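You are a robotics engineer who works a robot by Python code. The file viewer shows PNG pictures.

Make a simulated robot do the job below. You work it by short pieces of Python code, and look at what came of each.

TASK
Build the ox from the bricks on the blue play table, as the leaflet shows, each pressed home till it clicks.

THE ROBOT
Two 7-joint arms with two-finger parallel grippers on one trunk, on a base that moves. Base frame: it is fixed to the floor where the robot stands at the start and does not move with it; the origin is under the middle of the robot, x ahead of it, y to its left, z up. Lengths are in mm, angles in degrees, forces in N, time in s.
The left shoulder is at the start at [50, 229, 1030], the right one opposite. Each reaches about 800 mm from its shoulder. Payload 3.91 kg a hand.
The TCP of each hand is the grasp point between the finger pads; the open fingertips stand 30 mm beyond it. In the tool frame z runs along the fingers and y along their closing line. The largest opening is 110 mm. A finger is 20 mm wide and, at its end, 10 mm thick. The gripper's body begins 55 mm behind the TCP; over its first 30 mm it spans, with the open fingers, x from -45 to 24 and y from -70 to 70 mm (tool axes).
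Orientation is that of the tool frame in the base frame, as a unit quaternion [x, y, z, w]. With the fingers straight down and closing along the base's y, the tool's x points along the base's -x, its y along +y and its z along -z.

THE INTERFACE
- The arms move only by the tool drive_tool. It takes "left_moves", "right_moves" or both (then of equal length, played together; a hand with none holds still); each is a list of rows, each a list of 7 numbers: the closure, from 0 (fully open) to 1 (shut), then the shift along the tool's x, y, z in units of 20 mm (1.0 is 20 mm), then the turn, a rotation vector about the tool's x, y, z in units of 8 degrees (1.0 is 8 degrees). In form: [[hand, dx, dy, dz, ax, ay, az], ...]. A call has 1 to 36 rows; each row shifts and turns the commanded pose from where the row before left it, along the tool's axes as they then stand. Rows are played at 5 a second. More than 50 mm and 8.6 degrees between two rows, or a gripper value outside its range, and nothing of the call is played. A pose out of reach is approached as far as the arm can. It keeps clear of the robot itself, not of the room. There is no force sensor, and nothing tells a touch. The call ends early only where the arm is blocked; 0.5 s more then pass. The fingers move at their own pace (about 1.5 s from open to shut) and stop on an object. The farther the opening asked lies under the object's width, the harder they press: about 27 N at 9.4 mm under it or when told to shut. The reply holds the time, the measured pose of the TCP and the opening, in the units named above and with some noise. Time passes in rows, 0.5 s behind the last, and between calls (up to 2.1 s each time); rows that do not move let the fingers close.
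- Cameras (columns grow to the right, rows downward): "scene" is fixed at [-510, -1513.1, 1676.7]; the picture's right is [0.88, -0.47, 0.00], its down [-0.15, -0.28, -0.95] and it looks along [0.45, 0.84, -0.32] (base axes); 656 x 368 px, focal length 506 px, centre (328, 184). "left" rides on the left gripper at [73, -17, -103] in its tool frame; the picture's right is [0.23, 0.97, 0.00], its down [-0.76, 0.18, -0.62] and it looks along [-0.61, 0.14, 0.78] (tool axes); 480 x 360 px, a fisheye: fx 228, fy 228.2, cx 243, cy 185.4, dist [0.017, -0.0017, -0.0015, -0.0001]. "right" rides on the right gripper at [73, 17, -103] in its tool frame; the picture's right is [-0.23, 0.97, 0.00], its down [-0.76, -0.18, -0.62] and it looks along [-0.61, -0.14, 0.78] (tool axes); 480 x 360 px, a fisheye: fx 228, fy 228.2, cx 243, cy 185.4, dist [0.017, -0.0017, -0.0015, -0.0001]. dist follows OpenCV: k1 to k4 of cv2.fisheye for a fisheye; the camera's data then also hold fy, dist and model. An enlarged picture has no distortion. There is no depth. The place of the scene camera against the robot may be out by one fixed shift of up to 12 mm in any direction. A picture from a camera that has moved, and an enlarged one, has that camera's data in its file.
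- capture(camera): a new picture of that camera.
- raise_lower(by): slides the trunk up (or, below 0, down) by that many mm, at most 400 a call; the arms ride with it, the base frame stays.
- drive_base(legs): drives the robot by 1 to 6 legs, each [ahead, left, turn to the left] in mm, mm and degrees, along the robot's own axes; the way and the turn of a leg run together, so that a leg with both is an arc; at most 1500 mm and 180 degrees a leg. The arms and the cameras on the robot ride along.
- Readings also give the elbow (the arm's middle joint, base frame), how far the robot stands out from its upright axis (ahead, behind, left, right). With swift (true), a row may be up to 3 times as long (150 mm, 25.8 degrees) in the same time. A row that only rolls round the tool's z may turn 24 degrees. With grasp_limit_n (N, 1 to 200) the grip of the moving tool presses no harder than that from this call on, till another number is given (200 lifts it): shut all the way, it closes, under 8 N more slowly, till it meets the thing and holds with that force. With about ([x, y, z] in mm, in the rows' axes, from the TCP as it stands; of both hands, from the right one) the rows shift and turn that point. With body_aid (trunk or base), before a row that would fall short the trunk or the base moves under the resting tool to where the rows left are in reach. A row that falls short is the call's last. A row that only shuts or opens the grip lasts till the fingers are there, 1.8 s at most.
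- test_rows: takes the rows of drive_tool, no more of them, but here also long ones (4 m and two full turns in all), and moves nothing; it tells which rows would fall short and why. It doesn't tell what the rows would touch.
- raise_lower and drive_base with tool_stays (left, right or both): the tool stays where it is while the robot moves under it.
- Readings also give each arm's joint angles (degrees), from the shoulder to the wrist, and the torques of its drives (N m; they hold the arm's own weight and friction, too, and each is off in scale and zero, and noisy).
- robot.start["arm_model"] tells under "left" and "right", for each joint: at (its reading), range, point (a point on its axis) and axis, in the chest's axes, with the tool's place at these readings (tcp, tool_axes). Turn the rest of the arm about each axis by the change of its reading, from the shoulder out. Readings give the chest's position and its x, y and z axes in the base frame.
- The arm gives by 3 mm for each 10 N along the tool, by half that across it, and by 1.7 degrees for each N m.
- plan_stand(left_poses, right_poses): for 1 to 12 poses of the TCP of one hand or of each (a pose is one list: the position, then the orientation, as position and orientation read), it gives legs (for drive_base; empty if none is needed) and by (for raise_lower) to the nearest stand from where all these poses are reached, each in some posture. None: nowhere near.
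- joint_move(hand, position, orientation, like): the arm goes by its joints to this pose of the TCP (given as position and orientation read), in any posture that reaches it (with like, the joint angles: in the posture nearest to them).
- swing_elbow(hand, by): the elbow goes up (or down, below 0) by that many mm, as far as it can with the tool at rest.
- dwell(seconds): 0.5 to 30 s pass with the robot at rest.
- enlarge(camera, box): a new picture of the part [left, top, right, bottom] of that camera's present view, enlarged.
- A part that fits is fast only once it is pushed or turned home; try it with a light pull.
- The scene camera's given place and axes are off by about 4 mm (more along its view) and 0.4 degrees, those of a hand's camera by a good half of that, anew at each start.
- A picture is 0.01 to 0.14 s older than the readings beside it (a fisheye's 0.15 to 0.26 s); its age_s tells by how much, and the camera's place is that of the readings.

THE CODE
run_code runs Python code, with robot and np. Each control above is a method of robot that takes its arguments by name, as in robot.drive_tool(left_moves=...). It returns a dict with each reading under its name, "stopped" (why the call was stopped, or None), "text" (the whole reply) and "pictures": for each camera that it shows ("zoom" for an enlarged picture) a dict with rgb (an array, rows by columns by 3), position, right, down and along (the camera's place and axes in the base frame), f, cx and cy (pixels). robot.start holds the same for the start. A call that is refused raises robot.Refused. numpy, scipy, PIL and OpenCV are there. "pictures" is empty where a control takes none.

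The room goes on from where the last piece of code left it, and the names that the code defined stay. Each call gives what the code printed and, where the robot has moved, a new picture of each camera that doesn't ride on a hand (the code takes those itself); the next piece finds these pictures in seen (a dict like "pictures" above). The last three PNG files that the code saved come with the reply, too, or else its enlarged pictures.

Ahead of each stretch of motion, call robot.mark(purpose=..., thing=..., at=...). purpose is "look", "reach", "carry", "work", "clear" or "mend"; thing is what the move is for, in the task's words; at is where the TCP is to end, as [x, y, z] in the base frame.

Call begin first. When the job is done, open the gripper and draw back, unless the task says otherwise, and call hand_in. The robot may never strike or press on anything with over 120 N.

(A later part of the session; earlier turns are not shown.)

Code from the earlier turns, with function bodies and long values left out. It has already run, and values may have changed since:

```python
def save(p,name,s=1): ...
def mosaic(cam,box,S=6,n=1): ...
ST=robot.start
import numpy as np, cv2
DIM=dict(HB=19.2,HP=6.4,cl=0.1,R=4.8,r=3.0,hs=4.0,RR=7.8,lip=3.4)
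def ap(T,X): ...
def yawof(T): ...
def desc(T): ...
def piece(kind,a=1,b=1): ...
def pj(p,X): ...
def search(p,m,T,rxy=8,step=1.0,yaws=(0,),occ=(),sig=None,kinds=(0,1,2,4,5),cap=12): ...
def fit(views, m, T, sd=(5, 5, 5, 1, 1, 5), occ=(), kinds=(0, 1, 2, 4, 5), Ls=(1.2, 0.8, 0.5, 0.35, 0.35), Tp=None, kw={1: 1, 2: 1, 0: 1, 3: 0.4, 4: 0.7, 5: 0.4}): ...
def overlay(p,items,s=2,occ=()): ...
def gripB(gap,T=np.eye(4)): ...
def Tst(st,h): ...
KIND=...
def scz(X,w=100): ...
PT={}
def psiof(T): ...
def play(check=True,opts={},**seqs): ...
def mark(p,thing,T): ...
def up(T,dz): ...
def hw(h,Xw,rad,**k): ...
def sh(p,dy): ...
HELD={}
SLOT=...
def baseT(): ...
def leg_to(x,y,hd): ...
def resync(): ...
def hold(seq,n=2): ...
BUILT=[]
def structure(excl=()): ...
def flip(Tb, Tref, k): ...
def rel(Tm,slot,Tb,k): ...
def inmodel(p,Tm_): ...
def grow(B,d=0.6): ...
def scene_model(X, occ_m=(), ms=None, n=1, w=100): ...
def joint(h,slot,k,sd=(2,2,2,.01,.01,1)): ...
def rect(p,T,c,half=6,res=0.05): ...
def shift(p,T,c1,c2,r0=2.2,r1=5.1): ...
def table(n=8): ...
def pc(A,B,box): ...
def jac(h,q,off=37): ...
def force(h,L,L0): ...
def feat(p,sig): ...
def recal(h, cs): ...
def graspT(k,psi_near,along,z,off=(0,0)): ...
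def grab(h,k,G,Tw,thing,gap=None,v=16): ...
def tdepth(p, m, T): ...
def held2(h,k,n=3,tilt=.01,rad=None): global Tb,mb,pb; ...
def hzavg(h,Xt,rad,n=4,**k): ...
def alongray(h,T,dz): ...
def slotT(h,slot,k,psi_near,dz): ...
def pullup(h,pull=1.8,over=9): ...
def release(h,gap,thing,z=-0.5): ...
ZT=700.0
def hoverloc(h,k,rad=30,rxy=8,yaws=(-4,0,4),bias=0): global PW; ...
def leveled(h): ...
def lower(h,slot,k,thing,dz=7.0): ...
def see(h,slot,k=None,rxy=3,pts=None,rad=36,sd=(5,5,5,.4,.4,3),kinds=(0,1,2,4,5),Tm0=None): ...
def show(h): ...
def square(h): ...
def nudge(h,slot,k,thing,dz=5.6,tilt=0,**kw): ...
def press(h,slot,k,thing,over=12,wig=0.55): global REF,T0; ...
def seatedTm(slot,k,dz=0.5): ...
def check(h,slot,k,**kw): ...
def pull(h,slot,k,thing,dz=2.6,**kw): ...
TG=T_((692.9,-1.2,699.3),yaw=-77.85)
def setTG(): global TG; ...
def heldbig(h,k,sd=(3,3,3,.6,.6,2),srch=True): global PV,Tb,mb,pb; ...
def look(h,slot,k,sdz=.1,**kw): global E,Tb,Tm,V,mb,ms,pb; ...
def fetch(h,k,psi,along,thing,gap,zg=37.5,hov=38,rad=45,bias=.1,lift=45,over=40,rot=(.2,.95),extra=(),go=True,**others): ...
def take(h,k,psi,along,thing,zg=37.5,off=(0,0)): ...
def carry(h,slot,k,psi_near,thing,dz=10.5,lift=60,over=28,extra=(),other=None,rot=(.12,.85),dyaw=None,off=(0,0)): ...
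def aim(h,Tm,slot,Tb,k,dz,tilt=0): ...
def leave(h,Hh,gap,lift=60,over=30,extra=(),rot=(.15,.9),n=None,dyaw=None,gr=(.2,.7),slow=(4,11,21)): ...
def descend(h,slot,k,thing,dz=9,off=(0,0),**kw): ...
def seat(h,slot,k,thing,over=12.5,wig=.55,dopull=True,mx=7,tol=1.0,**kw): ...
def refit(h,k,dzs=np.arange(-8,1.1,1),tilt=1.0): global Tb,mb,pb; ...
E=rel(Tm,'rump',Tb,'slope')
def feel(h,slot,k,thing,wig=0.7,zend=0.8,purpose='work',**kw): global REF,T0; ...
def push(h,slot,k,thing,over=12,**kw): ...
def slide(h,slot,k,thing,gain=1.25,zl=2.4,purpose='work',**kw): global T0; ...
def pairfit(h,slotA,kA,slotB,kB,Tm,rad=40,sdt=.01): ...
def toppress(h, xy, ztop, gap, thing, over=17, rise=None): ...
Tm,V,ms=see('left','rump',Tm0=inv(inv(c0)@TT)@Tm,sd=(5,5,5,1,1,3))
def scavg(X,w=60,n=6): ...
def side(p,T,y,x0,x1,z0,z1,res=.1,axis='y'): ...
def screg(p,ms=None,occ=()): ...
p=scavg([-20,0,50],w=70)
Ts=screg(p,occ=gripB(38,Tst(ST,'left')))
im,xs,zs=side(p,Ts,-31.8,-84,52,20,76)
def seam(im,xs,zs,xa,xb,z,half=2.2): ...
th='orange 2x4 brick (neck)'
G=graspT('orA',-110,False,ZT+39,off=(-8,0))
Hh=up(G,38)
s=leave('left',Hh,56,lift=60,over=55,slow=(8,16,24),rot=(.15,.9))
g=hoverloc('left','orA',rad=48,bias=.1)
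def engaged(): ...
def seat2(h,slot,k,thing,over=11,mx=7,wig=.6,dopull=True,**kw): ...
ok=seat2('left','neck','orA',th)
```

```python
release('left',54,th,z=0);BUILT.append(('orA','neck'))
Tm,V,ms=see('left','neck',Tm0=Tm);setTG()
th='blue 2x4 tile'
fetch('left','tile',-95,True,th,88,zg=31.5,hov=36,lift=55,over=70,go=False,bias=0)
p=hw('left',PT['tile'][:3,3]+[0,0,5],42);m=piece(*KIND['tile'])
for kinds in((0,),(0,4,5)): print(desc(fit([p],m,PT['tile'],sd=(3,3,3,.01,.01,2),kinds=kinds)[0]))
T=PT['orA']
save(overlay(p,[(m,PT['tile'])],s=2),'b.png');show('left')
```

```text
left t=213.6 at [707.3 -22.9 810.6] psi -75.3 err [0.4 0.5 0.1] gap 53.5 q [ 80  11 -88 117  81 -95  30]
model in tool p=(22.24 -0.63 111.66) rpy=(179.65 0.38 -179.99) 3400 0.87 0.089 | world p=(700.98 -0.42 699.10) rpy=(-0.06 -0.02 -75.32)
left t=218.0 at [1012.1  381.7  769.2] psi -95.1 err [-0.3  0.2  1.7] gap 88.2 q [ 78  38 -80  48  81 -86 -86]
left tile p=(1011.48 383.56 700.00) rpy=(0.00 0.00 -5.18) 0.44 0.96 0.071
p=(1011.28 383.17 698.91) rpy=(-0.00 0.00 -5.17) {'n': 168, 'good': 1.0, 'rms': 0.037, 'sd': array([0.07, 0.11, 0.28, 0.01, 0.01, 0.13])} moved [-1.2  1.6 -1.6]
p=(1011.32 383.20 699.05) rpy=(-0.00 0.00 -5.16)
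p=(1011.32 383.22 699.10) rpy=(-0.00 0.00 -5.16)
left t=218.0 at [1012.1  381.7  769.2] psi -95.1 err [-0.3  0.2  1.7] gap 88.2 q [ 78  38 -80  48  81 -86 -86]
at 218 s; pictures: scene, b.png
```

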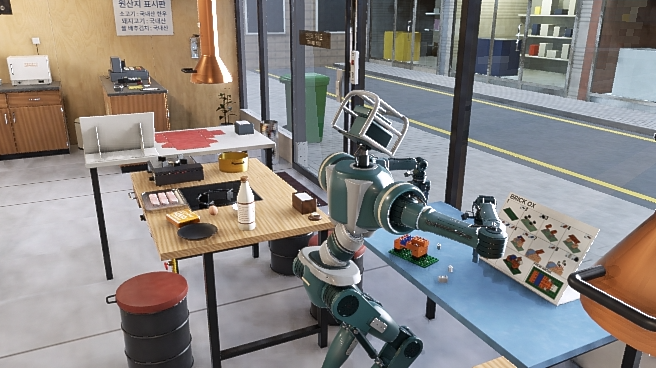

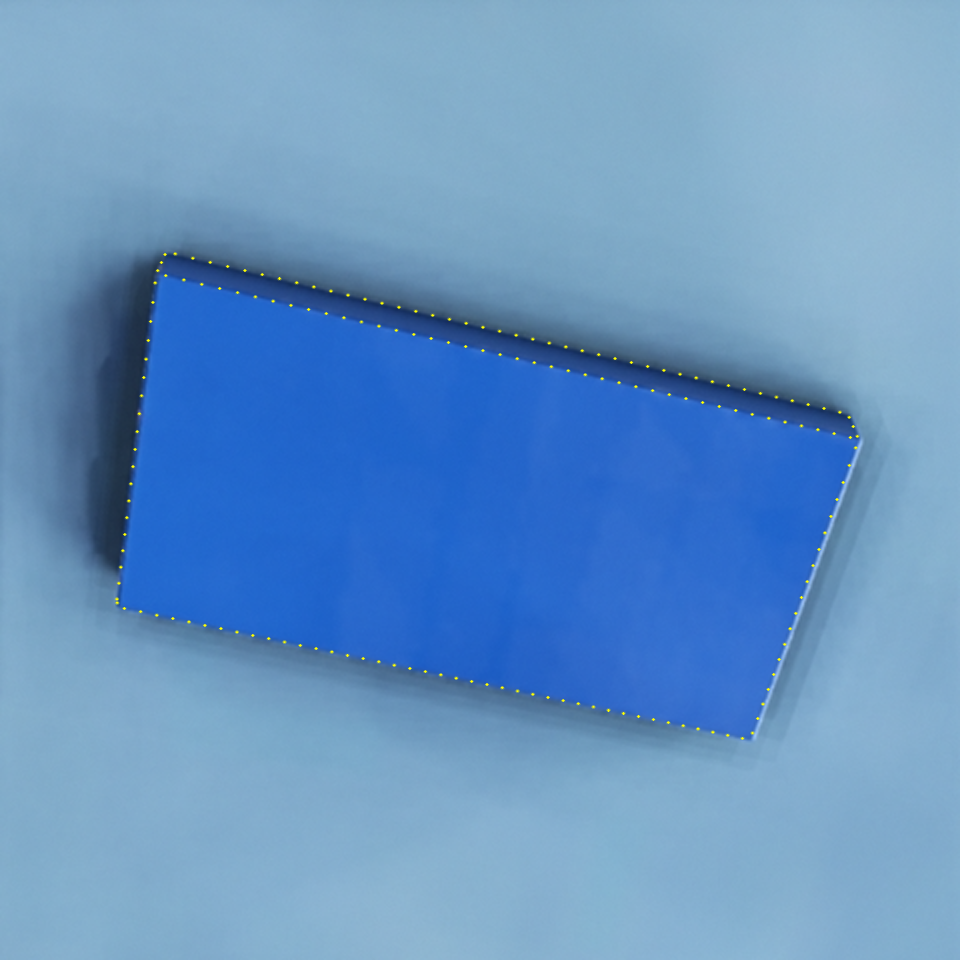

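```python
import inspect
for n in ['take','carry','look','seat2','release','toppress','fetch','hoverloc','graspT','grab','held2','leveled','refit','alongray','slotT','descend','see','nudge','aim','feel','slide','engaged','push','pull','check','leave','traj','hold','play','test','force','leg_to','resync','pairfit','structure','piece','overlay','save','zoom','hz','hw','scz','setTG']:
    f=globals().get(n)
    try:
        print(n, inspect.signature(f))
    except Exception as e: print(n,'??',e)
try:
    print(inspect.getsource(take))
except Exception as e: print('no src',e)
print(KIND); print(SLOT); print(DIM)
print({k:np.round(v[:3,3],1).tolist()+[round(yawof(v),1)] for k,v in PT.items()})
show()
```

```text
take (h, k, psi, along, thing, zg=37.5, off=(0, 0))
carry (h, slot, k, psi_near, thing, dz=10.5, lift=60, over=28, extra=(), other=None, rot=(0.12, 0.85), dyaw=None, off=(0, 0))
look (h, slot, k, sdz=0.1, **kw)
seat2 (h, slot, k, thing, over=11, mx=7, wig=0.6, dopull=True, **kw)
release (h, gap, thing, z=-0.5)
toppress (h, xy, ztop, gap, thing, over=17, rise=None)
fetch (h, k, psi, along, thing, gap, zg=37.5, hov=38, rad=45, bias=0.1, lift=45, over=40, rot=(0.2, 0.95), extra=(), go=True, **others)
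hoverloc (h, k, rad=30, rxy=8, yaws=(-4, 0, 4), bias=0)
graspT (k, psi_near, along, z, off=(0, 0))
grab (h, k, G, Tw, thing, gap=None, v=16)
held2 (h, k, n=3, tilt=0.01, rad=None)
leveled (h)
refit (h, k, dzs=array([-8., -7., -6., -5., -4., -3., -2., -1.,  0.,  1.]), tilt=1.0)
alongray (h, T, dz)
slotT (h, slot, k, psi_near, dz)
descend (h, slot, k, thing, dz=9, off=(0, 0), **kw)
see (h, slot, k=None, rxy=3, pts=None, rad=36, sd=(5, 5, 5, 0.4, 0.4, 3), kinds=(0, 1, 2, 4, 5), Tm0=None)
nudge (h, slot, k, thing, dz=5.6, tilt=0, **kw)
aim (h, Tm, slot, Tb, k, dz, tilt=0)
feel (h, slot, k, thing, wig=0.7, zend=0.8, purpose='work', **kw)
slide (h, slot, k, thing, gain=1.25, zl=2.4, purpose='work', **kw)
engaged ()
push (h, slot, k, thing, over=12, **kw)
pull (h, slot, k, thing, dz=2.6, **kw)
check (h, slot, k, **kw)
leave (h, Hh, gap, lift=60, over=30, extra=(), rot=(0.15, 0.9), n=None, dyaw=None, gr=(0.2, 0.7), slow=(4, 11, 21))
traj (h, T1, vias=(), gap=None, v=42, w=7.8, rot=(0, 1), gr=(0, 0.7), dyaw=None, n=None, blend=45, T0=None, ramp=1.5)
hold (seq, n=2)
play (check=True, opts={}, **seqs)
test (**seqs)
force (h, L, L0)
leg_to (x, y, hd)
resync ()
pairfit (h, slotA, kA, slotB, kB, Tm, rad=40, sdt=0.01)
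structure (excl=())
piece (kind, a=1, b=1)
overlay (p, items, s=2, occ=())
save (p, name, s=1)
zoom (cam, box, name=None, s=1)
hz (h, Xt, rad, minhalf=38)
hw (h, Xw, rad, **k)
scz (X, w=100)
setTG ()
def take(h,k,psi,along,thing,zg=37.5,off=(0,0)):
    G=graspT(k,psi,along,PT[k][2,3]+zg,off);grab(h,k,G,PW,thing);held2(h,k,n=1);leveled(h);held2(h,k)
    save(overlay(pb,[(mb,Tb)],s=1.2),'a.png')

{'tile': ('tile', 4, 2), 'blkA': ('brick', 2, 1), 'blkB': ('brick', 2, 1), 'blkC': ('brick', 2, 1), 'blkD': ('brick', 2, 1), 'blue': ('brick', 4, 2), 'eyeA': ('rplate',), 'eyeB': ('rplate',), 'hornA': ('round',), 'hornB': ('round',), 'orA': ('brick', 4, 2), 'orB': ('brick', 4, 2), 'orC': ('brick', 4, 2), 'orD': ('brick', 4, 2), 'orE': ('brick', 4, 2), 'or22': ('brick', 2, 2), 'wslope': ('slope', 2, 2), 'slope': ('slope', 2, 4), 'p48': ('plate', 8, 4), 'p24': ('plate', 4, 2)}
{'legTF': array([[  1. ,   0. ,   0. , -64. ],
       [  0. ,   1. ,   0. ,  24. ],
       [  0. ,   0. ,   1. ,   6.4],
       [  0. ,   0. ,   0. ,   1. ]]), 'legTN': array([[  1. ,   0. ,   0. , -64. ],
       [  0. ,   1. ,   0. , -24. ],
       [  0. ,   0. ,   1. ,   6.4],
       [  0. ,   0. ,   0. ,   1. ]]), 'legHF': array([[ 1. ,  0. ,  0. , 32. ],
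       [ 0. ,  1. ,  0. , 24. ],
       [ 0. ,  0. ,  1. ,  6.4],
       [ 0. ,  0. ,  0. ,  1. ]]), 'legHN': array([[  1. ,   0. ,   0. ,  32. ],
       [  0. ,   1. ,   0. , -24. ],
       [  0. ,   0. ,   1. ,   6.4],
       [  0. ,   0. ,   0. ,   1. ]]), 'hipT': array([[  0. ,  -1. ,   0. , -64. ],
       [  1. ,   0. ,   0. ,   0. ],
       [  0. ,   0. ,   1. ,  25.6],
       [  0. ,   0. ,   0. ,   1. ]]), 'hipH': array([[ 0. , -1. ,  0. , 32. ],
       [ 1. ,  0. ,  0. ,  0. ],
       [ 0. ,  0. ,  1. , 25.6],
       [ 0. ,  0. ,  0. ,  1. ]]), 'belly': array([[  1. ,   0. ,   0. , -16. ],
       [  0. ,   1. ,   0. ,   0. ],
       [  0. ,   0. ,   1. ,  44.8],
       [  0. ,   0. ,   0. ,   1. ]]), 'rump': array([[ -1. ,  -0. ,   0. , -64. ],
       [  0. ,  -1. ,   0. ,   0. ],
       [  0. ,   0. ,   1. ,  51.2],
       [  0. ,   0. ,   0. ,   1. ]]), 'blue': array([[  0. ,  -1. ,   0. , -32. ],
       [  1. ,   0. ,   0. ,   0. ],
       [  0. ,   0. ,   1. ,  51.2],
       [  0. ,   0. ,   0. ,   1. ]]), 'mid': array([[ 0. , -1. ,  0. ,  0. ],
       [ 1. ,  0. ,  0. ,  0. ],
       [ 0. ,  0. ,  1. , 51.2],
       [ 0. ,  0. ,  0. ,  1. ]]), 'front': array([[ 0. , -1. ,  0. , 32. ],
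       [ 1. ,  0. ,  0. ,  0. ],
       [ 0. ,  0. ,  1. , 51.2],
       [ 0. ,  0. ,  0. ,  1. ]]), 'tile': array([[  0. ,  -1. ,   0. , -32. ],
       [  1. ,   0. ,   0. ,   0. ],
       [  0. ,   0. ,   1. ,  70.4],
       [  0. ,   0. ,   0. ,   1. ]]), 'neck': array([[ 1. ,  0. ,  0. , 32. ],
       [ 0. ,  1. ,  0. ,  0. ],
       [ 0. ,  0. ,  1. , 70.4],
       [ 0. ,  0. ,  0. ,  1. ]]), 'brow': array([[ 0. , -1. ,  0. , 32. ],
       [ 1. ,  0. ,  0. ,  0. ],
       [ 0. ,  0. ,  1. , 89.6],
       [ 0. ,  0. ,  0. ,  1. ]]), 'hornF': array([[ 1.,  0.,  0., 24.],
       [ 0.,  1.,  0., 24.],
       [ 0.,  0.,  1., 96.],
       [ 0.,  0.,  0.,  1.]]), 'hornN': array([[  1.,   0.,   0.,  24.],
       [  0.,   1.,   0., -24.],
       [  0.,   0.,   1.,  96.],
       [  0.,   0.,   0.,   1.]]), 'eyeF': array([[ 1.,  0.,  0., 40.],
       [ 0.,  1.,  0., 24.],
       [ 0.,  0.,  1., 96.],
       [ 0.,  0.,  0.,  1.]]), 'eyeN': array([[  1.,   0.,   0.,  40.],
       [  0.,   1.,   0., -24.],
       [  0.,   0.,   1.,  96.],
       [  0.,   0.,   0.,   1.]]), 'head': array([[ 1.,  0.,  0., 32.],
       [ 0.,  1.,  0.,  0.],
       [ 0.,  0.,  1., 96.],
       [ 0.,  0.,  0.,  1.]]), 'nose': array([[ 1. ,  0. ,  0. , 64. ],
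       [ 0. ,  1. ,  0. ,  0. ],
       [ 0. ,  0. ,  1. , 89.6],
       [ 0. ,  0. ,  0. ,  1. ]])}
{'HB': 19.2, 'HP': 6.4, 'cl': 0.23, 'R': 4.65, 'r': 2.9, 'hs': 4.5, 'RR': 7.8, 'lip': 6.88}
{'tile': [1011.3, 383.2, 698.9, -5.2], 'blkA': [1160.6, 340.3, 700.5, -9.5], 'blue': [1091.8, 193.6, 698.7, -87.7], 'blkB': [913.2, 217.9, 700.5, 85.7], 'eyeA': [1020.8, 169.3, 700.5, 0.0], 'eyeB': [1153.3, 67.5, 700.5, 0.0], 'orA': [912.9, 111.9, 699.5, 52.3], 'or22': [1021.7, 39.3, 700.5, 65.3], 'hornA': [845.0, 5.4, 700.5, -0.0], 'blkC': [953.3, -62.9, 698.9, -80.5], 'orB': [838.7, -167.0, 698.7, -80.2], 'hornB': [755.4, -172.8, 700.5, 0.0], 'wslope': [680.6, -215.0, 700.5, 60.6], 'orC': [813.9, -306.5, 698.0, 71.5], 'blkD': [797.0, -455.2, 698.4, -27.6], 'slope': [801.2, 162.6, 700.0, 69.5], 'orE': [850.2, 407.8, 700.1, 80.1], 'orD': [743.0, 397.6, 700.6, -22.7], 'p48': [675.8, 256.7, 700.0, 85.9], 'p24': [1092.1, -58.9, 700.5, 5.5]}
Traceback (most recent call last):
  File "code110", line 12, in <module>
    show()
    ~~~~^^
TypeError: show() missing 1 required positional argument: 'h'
at 218 s; pictures: none, as the robot has not moved
```

```python
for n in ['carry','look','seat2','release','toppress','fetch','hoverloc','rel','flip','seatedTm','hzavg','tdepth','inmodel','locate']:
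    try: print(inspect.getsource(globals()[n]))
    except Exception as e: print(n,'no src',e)
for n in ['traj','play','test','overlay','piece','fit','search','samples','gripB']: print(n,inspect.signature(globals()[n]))
show('left');show('right')
```

```text
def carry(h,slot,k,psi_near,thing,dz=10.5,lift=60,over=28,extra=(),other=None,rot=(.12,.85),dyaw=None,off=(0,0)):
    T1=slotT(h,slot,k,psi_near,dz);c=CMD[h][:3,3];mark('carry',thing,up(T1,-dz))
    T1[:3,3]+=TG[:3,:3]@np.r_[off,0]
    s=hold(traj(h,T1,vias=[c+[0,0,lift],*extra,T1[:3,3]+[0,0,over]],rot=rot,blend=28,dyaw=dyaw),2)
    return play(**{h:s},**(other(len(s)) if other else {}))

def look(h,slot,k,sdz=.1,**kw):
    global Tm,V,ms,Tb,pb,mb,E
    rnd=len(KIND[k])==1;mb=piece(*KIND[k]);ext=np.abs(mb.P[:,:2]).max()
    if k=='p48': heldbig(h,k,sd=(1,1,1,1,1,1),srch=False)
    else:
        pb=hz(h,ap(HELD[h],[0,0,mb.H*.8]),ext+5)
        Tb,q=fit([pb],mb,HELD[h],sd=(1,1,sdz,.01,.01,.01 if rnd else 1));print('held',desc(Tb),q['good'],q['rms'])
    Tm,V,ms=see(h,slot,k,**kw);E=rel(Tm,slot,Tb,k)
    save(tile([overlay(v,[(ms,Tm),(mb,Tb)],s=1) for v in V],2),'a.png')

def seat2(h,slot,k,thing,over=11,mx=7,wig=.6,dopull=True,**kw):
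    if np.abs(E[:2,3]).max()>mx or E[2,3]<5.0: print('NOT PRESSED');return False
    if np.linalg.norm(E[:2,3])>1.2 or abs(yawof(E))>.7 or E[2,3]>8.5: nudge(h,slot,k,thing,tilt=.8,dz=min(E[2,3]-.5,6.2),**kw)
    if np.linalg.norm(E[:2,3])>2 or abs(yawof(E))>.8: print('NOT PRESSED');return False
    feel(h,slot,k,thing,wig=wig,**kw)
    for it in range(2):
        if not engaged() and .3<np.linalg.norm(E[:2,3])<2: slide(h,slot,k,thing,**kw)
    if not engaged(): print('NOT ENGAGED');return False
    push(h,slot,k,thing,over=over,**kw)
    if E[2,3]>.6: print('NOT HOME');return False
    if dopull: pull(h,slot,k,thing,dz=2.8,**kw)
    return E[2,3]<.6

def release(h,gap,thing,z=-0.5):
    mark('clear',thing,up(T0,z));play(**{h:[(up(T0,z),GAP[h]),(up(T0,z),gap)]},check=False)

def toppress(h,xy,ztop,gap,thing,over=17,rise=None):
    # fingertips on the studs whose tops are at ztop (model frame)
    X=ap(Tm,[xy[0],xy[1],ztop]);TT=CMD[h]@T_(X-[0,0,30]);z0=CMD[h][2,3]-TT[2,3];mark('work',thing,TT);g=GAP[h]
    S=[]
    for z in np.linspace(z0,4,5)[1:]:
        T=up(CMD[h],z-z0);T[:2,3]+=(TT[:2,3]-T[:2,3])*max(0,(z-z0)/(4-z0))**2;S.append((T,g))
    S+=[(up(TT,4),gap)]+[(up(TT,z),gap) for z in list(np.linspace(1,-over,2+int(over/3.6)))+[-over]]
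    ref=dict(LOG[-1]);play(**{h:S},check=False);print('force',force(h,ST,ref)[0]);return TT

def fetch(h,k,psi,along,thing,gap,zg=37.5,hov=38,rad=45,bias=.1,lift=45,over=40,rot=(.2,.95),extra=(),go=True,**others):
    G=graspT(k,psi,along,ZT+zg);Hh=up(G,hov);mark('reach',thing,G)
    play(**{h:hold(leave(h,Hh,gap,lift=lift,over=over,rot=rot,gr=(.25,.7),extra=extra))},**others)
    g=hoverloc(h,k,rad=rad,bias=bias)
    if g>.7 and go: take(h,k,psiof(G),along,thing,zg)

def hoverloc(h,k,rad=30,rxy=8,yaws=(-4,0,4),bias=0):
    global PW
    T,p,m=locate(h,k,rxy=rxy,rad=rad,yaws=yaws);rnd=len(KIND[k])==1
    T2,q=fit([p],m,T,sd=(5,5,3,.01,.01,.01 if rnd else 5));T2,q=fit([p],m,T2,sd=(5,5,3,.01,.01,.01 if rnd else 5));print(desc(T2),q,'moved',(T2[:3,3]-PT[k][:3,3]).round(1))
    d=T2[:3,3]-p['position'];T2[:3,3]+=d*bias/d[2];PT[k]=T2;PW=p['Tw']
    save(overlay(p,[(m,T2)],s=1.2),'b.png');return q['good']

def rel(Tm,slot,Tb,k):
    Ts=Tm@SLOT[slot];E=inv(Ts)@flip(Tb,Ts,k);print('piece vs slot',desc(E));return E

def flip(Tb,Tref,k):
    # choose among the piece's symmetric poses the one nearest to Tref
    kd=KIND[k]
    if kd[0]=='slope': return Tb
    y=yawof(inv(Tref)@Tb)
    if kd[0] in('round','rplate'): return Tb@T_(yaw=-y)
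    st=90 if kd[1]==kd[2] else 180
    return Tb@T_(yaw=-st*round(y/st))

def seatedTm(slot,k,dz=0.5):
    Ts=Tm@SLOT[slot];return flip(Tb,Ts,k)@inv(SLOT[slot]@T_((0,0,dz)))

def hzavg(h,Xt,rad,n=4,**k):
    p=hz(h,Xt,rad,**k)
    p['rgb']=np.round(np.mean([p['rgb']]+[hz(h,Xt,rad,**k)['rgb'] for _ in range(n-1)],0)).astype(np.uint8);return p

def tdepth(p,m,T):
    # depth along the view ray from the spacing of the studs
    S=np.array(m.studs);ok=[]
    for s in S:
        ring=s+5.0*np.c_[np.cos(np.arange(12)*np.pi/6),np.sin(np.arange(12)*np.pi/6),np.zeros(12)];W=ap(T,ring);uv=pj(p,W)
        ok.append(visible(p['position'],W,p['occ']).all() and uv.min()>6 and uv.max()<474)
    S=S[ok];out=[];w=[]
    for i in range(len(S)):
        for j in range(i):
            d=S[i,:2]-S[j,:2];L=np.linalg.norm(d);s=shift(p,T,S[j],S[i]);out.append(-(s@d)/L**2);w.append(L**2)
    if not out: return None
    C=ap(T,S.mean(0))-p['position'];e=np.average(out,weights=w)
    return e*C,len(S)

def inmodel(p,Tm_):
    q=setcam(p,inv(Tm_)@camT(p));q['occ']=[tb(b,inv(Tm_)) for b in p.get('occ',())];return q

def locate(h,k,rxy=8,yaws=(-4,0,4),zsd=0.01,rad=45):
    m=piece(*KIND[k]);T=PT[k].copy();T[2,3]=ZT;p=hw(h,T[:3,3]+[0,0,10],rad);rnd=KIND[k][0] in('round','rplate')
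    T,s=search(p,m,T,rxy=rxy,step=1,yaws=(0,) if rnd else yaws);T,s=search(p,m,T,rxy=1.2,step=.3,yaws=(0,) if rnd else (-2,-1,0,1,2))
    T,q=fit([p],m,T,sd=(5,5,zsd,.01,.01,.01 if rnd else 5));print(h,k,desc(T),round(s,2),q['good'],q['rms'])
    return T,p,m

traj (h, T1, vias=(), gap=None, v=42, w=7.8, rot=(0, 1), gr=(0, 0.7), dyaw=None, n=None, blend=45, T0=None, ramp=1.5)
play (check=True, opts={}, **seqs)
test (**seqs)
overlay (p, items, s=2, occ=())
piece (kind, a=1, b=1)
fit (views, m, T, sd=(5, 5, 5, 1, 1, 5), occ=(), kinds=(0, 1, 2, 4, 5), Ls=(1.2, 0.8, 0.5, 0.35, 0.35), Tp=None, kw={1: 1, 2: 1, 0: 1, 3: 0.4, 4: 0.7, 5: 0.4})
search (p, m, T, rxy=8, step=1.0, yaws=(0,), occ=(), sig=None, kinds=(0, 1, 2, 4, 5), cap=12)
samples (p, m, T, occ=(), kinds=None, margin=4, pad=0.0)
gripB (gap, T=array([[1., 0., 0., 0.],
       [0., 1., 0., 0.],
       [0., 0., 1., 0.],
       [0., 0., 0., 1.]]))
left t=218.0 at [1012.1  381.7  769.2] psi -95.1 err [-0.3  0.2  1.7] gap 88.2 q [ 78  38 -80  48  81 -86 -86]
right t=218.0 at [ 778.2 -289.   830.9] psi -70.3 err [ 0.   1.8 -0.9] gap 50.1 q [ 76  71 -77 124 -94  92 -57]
at 218 s; pictures: none, as the robot has not moved
```

```python
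th='blue 2x4 tile'
take('left','tile',-95,True,th,zg=31.9)
show('left')
```

```text
left t=220.3 at [1012.2  383.3  730.8] psi -95.1 err [0.8 0.5 1.4] gap 62.7 q [ 74  36 -80  44  80 -82 -88]
held (edges) p=(0.82 -0.20 30.61) rpy=(180.00 0.00 90.16) {'n': 137, 'good': 0.99, 'rms': 0.051, 'sd': array([0.13, 0.11, 0.25, 0.01, 0.01, 0.11])}
pitch 0.3450581052170586
held (edges) p=(0.62 -0.22 30.92) rpy=(179.65 0.00 90.17) {'n': 137, 'good': 1.0, 'rms': 0.035, 'sd': array([0.13, 0.11, 0.24, 0.01, 0.01, 0.11])}
left t=220.3 at [1012.2  383.3  730.8] psi -95.1 err [0.8 0.5 1.4] gap 62.7 q [ 74  36 -80  44  80 -82 -88]
at 220 s; pictures: scene, a.png
```

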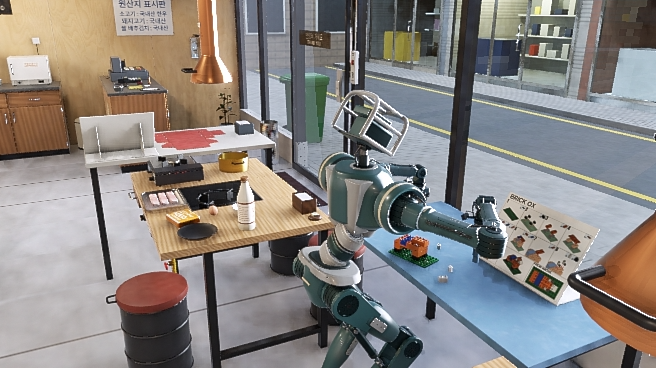

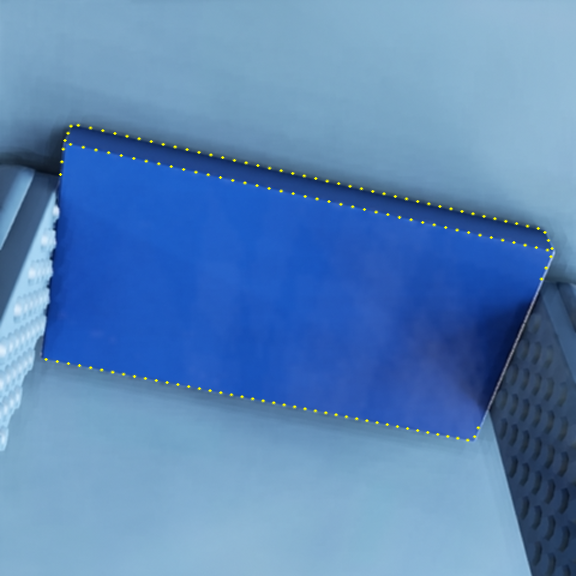

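```python
carry('left','tile','tile',-75,th,dz=9.5,lift=105,over=34)
look('left','tile','tile')
```

```text
left t=224.2 at [694.1  30.9 810.3] psi -75.2 err [0.8 1.1 0.2] gap 62.7 q [ 79  21 -87 128  82 -96  30]
held p=(0.52 -0.21 30.88) rpy=(179.65 0.00 90.13) 0.99 0.071
model in tool p=(-32.32 -0.27 111.01) rpy=(-179.85 0.00 -179.89) 2365 0.71 0.115 | world p=(701.37 0.38 699.74) rpy=(0.09 0.18 -75.37)
piece vs slot p=(0.20 0.84 9.73) rpy=(-0.34 0.14 -0.02)
at 224 s; pictures: scene, a.png
```

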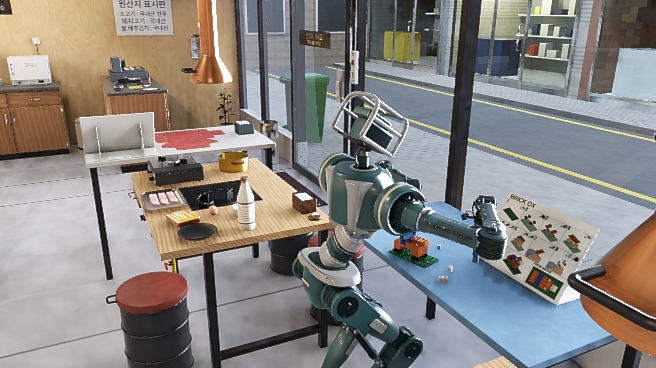

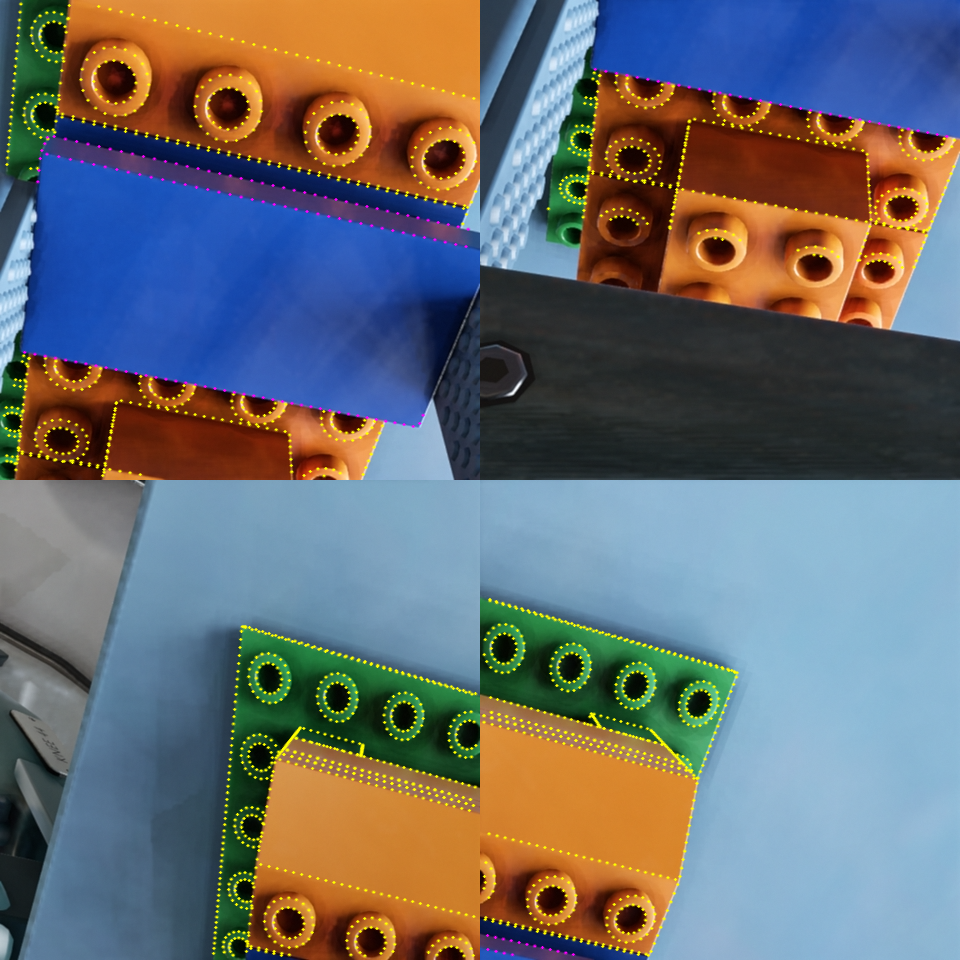

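```python
nudge('left','tile','tile',th,tilt=.8,dz=6.2)
if np.linalg.norm(E[:2,3])<1.5: feel('left','tile','tile',th,wig=.6)
print(engaged())
```

```text
left t=225.1 at [694.9  28.8 806.3] psi -75.4 err [ 1.6 -0.2 -0.3] gap 62.7 q [ 79  21 -87 127  81 -96  30]
held p=(0.54 -0.22 30.88) rpy=(179.65 0.00 90.13) 0.99 0.078
model in tool p=(-31.47 -1.10 107.20) rpy=(179.85 0.39 -179.95) 2391 0.73 0.114 | world p=(702.28 -0.14 698.94) rpy=(0.04 0.25 -75.36)
piece vs slot p=(0.64 -0.51 6.14) rpy=(0.04 -0.16 -0.08)
left t=227.0 at [694.   27.5 803.3] psi -75.4 err [ 1.3 -1.7  2.1] gap 62.7 q [ 78  21 -88 127  80 -96  30]
force [-1.37  0.3   4.72]
held p=(0.63 -0.25 30.70) rpy=(179.65 0.00 90.15) 1.0 0.063
model in tool p=(-31.87 -0.25 104.10) rpy=(179.92 0.40 -179.90) 2473 0.72 0.114 | world p=(701.87 -1.10 700.12) rpy=(0.03 0.16 -75.41)
piece vs slot p=(-0.16 -0.01 3.22) rpy=(0.05 -0.08 -0.05)
True
at 227 s; pictures: scene, a.png
```

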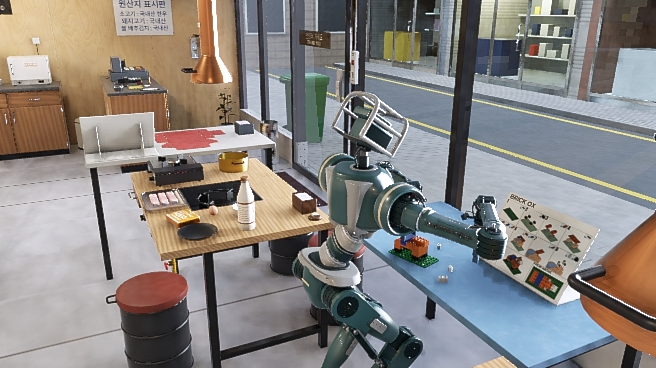

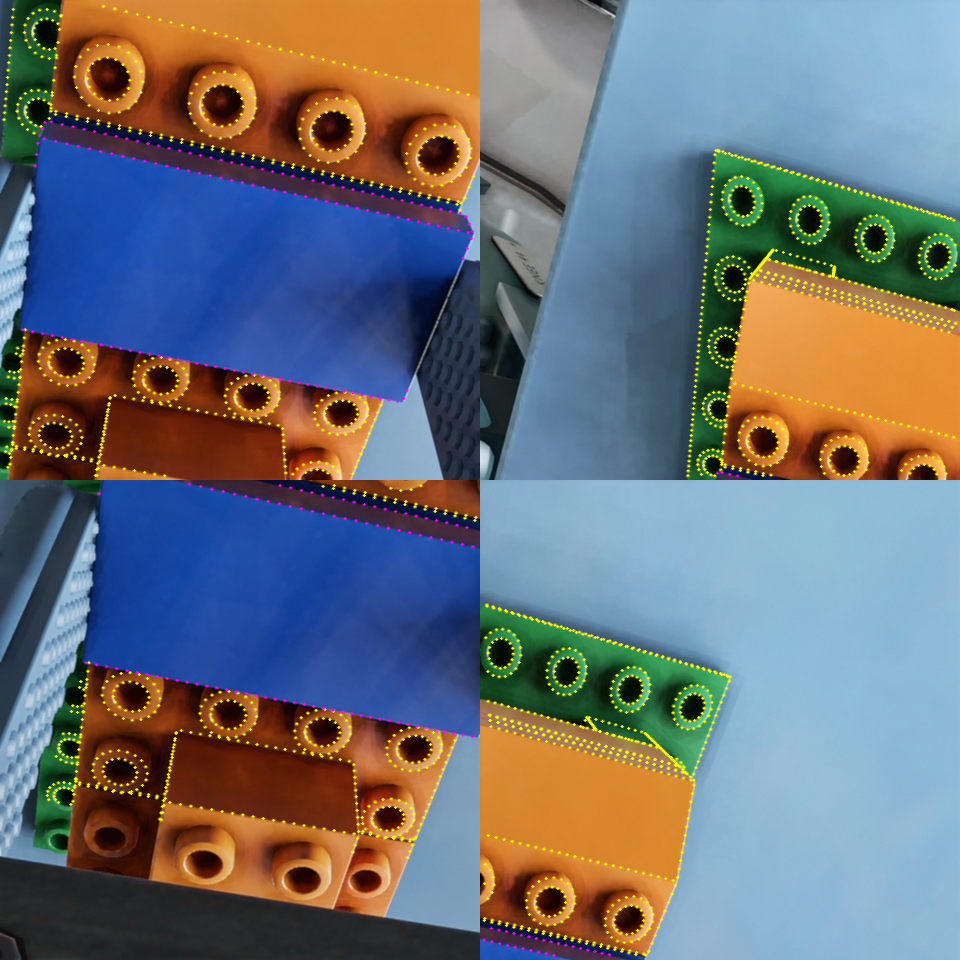

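```python
push('left','tile','tile',th,over=10)
```

```text
left t=228.1 at [694.6  28.  799.7] psi -75.3 err [ 1.9 -1.2  9.3] gap 62.7 q [ 78  21 -88 127  80 -95  30]
force [-2.    0.99 16.74]
refit p=(1.03 -0.11 29.81) rpy=(179.65 0.00 90.04) {'n': 139, 'good': 0.63, 'rms': 0.079, 'sd': array([0.16, 0.14, 0.3 , 0.01, 0.01, 0.13])}
held p=(1.03 -0.14 29.83) rpy=(179.65 0.00 90.05) 0.65 0.075
model in tool p=(-31.67 -0.51 100.93) rpy=(179.70 0.25 -179.93) 2501 0.75 0.11 | world p=(702.11 -2.15 699.27) rpy=(-0.09 0.15 -75.38)
piece vs slot p=(-0.05 0.40 0.84) rpy=(-0.10 -0.30 0.02)
at 228 s; pictures: scene, a.png
```

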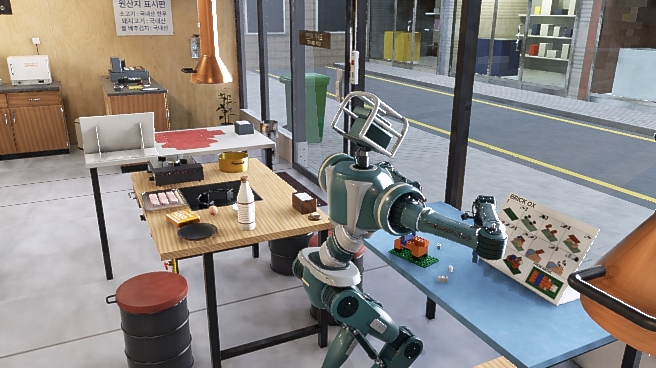

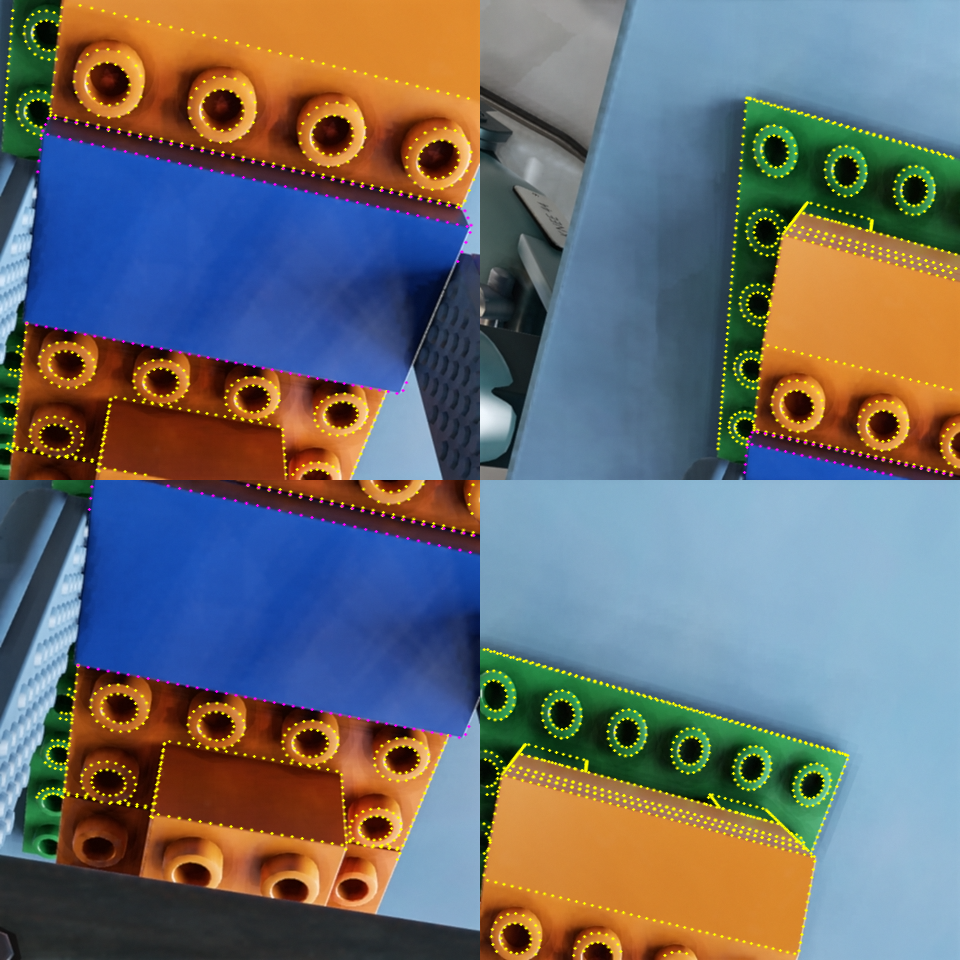

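```python
h='left';k='tile'
mb=piece(*KIND[k]);p=hzavg(h,ap(HELD[h],[0,0,5]),38,n=3)
for z in (29.5,30,30.4,30.7,31.1):
    T=HELD[h].copy();T=alongray(h,T,z-T[2,3]);T,s=search(p,mb,T,rxy=1.5,step=.25)
    T,q=fit([p],mb,T,sd=(2,2,.05,.01,.01,1));T2,q2=fit([p],mb,T,sd=(2,2,2,.01,.01,1));print(z,round(s,2),desc(T),q['good'],q['rms'],'|',desc(T2),q2['good'],q2['rms'])
save(p,'a.png',2)
Ts=Tm@SLOT['tile']
save(overlay(p,[(mb,Ts)],s=2),'b.png')
```

```text
29.5 0.64 p=(1.17 -0.13 29.50) rpy=(179.65 0.00 90.06) 0.63 0.078 | p=(1.08 -0.15 29.67) rpy=(179.65 0.00 90.06) 0.63 0.079
30 0.64 p=(0.92 -0.23 30.00) rpy=(179.65 0.00 90.04) 0.69 0.088 | p=(1.07 -0.15 29.69) rpy=(179.65 0.00 90.05) 0.63 0.081
30.4 0.65 p=(0.73 -0.22 30.39) rpy=(179.65 0.00 90.03) 0.69 0.099 | p=(1.07 -0.14 29.68) rpy=(179.65 0.00 90.06) 0.64 0.077
30.7 0.63 p=(0.60 -0.17 30.69) rpy=(179.65 0.00 90.05) 0.58 0.112 | p=(1.07 -0.13 29.68) rpy=(179.65 0.00 90.06) 0.64 0.078
31.1 0.58 p=(0.44 -0.03 31.09) rpy=(179.65 0.00 90.07) 0.44 0.127 | p=(1.04 -0.17 29.76) rpy=(179.65 0.00 90.06) 0.63 0.081
at 228 s; pictures: a.png, b.png
```

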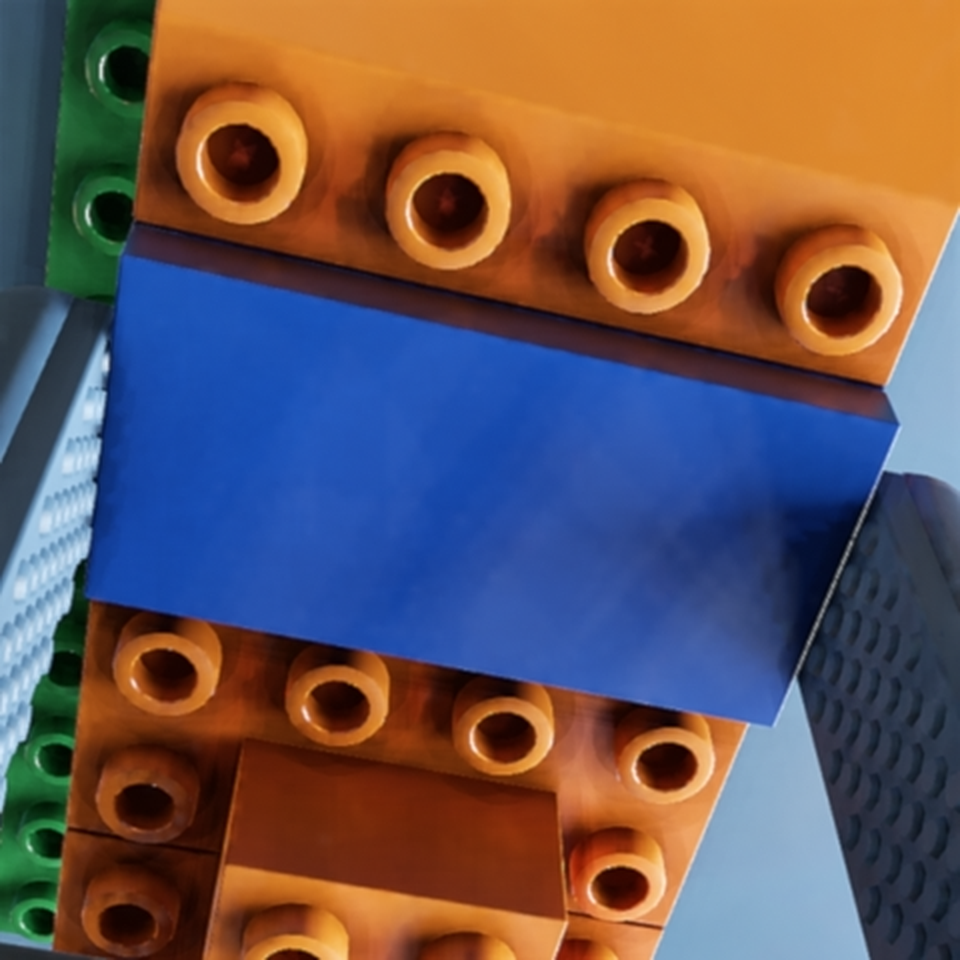

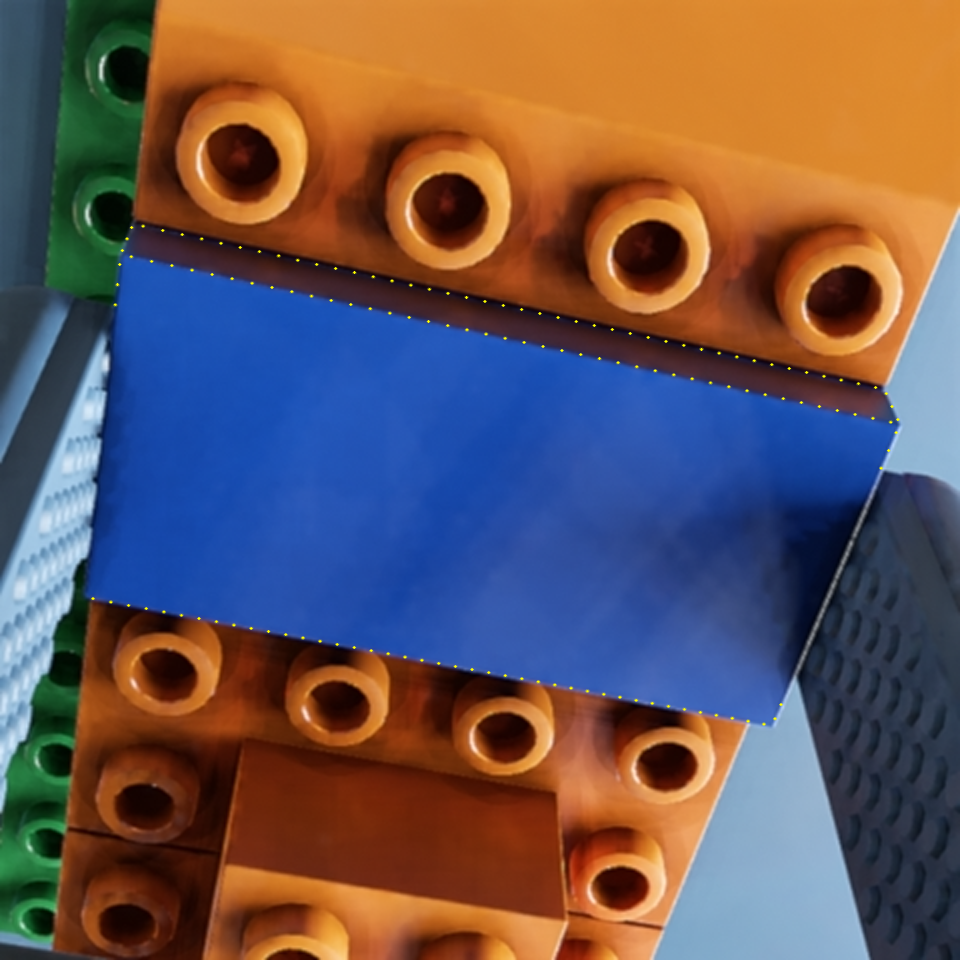

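```python
Tb=HELD['left']=flip(Tm@SLOT['tile'],HELD['left'],'tile')
pull('left','tile','tile',th,dz=2.8)
p=hzavg(h,ap(HELD[h],[0,0,5]),38,n=2)
save(overlay(p,[(mb,Tm@SLOT['tile'])],s=2),'b.png')
```

```text
left t=229.2 at [693.2  29.4 804.1] psi -75.2 err [0.5 0.2 0.9] gap 62.7 q [ 78  21 -88 127  80 -96  30]
held p=(1.00 -0.25 29.92) rpy=(179.75 -0.30 90.19) 0.63 0.079
model in tool p=(-31.55 -0.44 100.84) rpy=(179.77 0.16 -179.90) 2547 0.75 0.11 | world p=(701.57 0.30 703.82) rpy=(-0.04 0.51 -75.36)
piece vs slot p=(-0.15 0.36 0.61) rpy=(-0.09 0.08 -0.09)
PULL: hand rose 4.4, model rose 4.8, gap 0.61
at 229 s; pictures: scene, a.png, b.png
```

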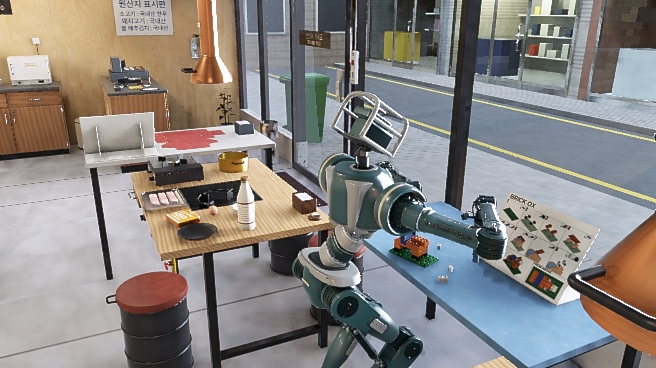

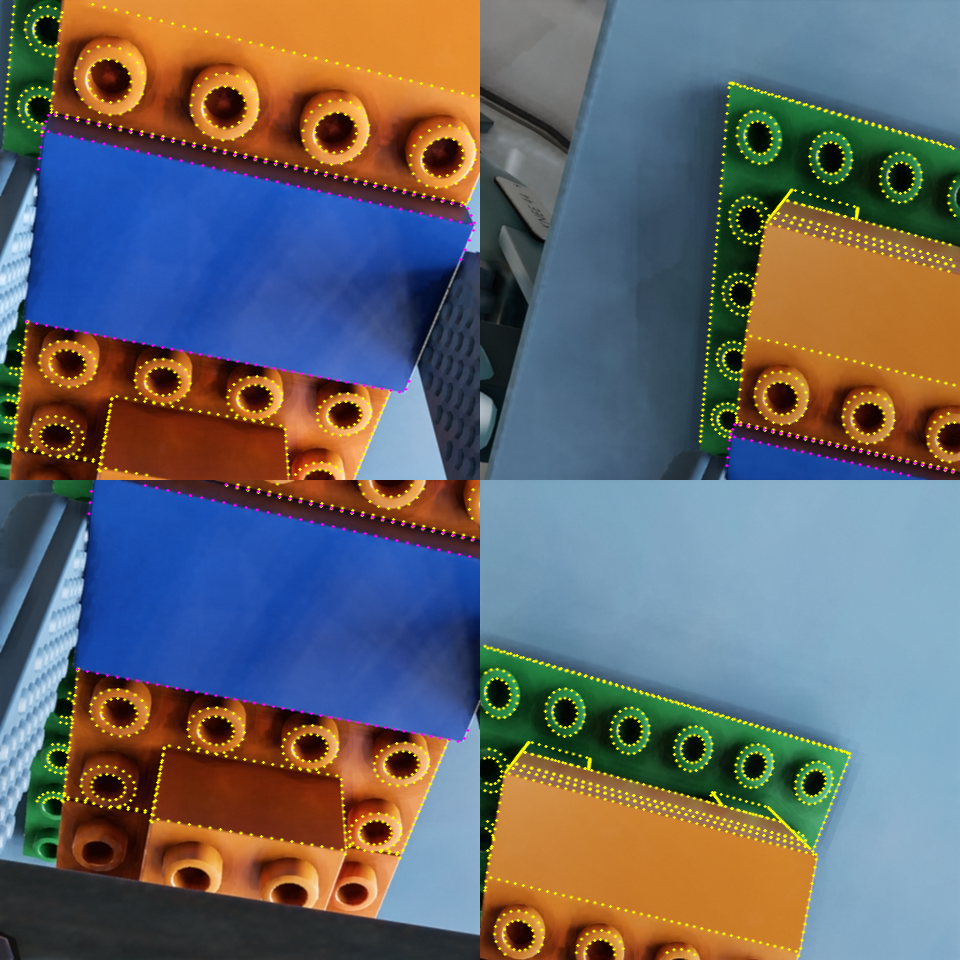

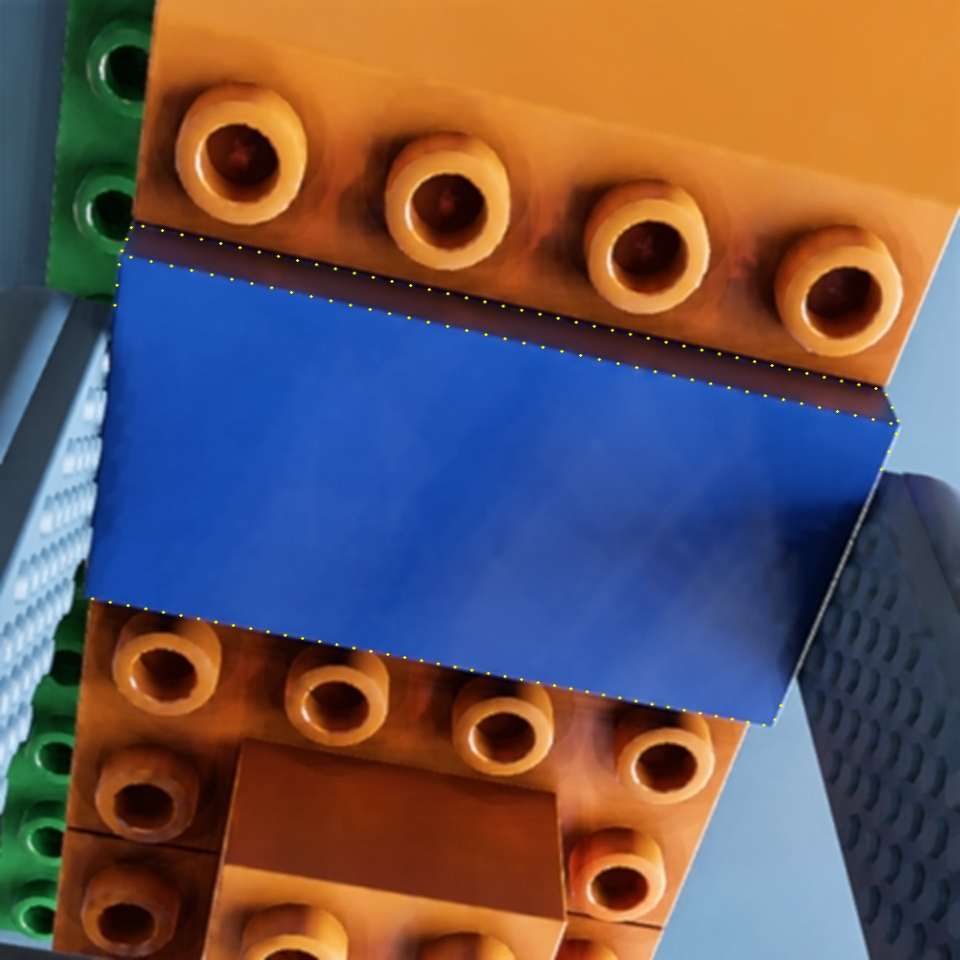

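```python
release('left',88,th,z=-1.3)
BUILT.append(('tile','tile'))
Tm,V,ms=see('left','tile',Tm0=Tm);setTG();print(desc(TG))
im=mosaic('scene',[478,188,602,308],S=8,n=2)
save(im,'b.png')
```

```text
left t=230.1 at [693.8  28.  800.1] psi -75.0 err [ 1.1 -1.2  1. ] gap 87.8 q [ 78  21 -88 127  80 -96  30]
model in tool p=(-31.67 -0.54 99.81) rpy=(179.83 0.35 -179.86) 2935 0.77 0.106 | world p=(702.18 -0.52 699.85) rpy=(0.05 0.25 -75.18)
p=(702.18 -0.52 699.30) rpy=(0.00 0.00 -75.18)
at 230 s; pictures: scene, b.png
```

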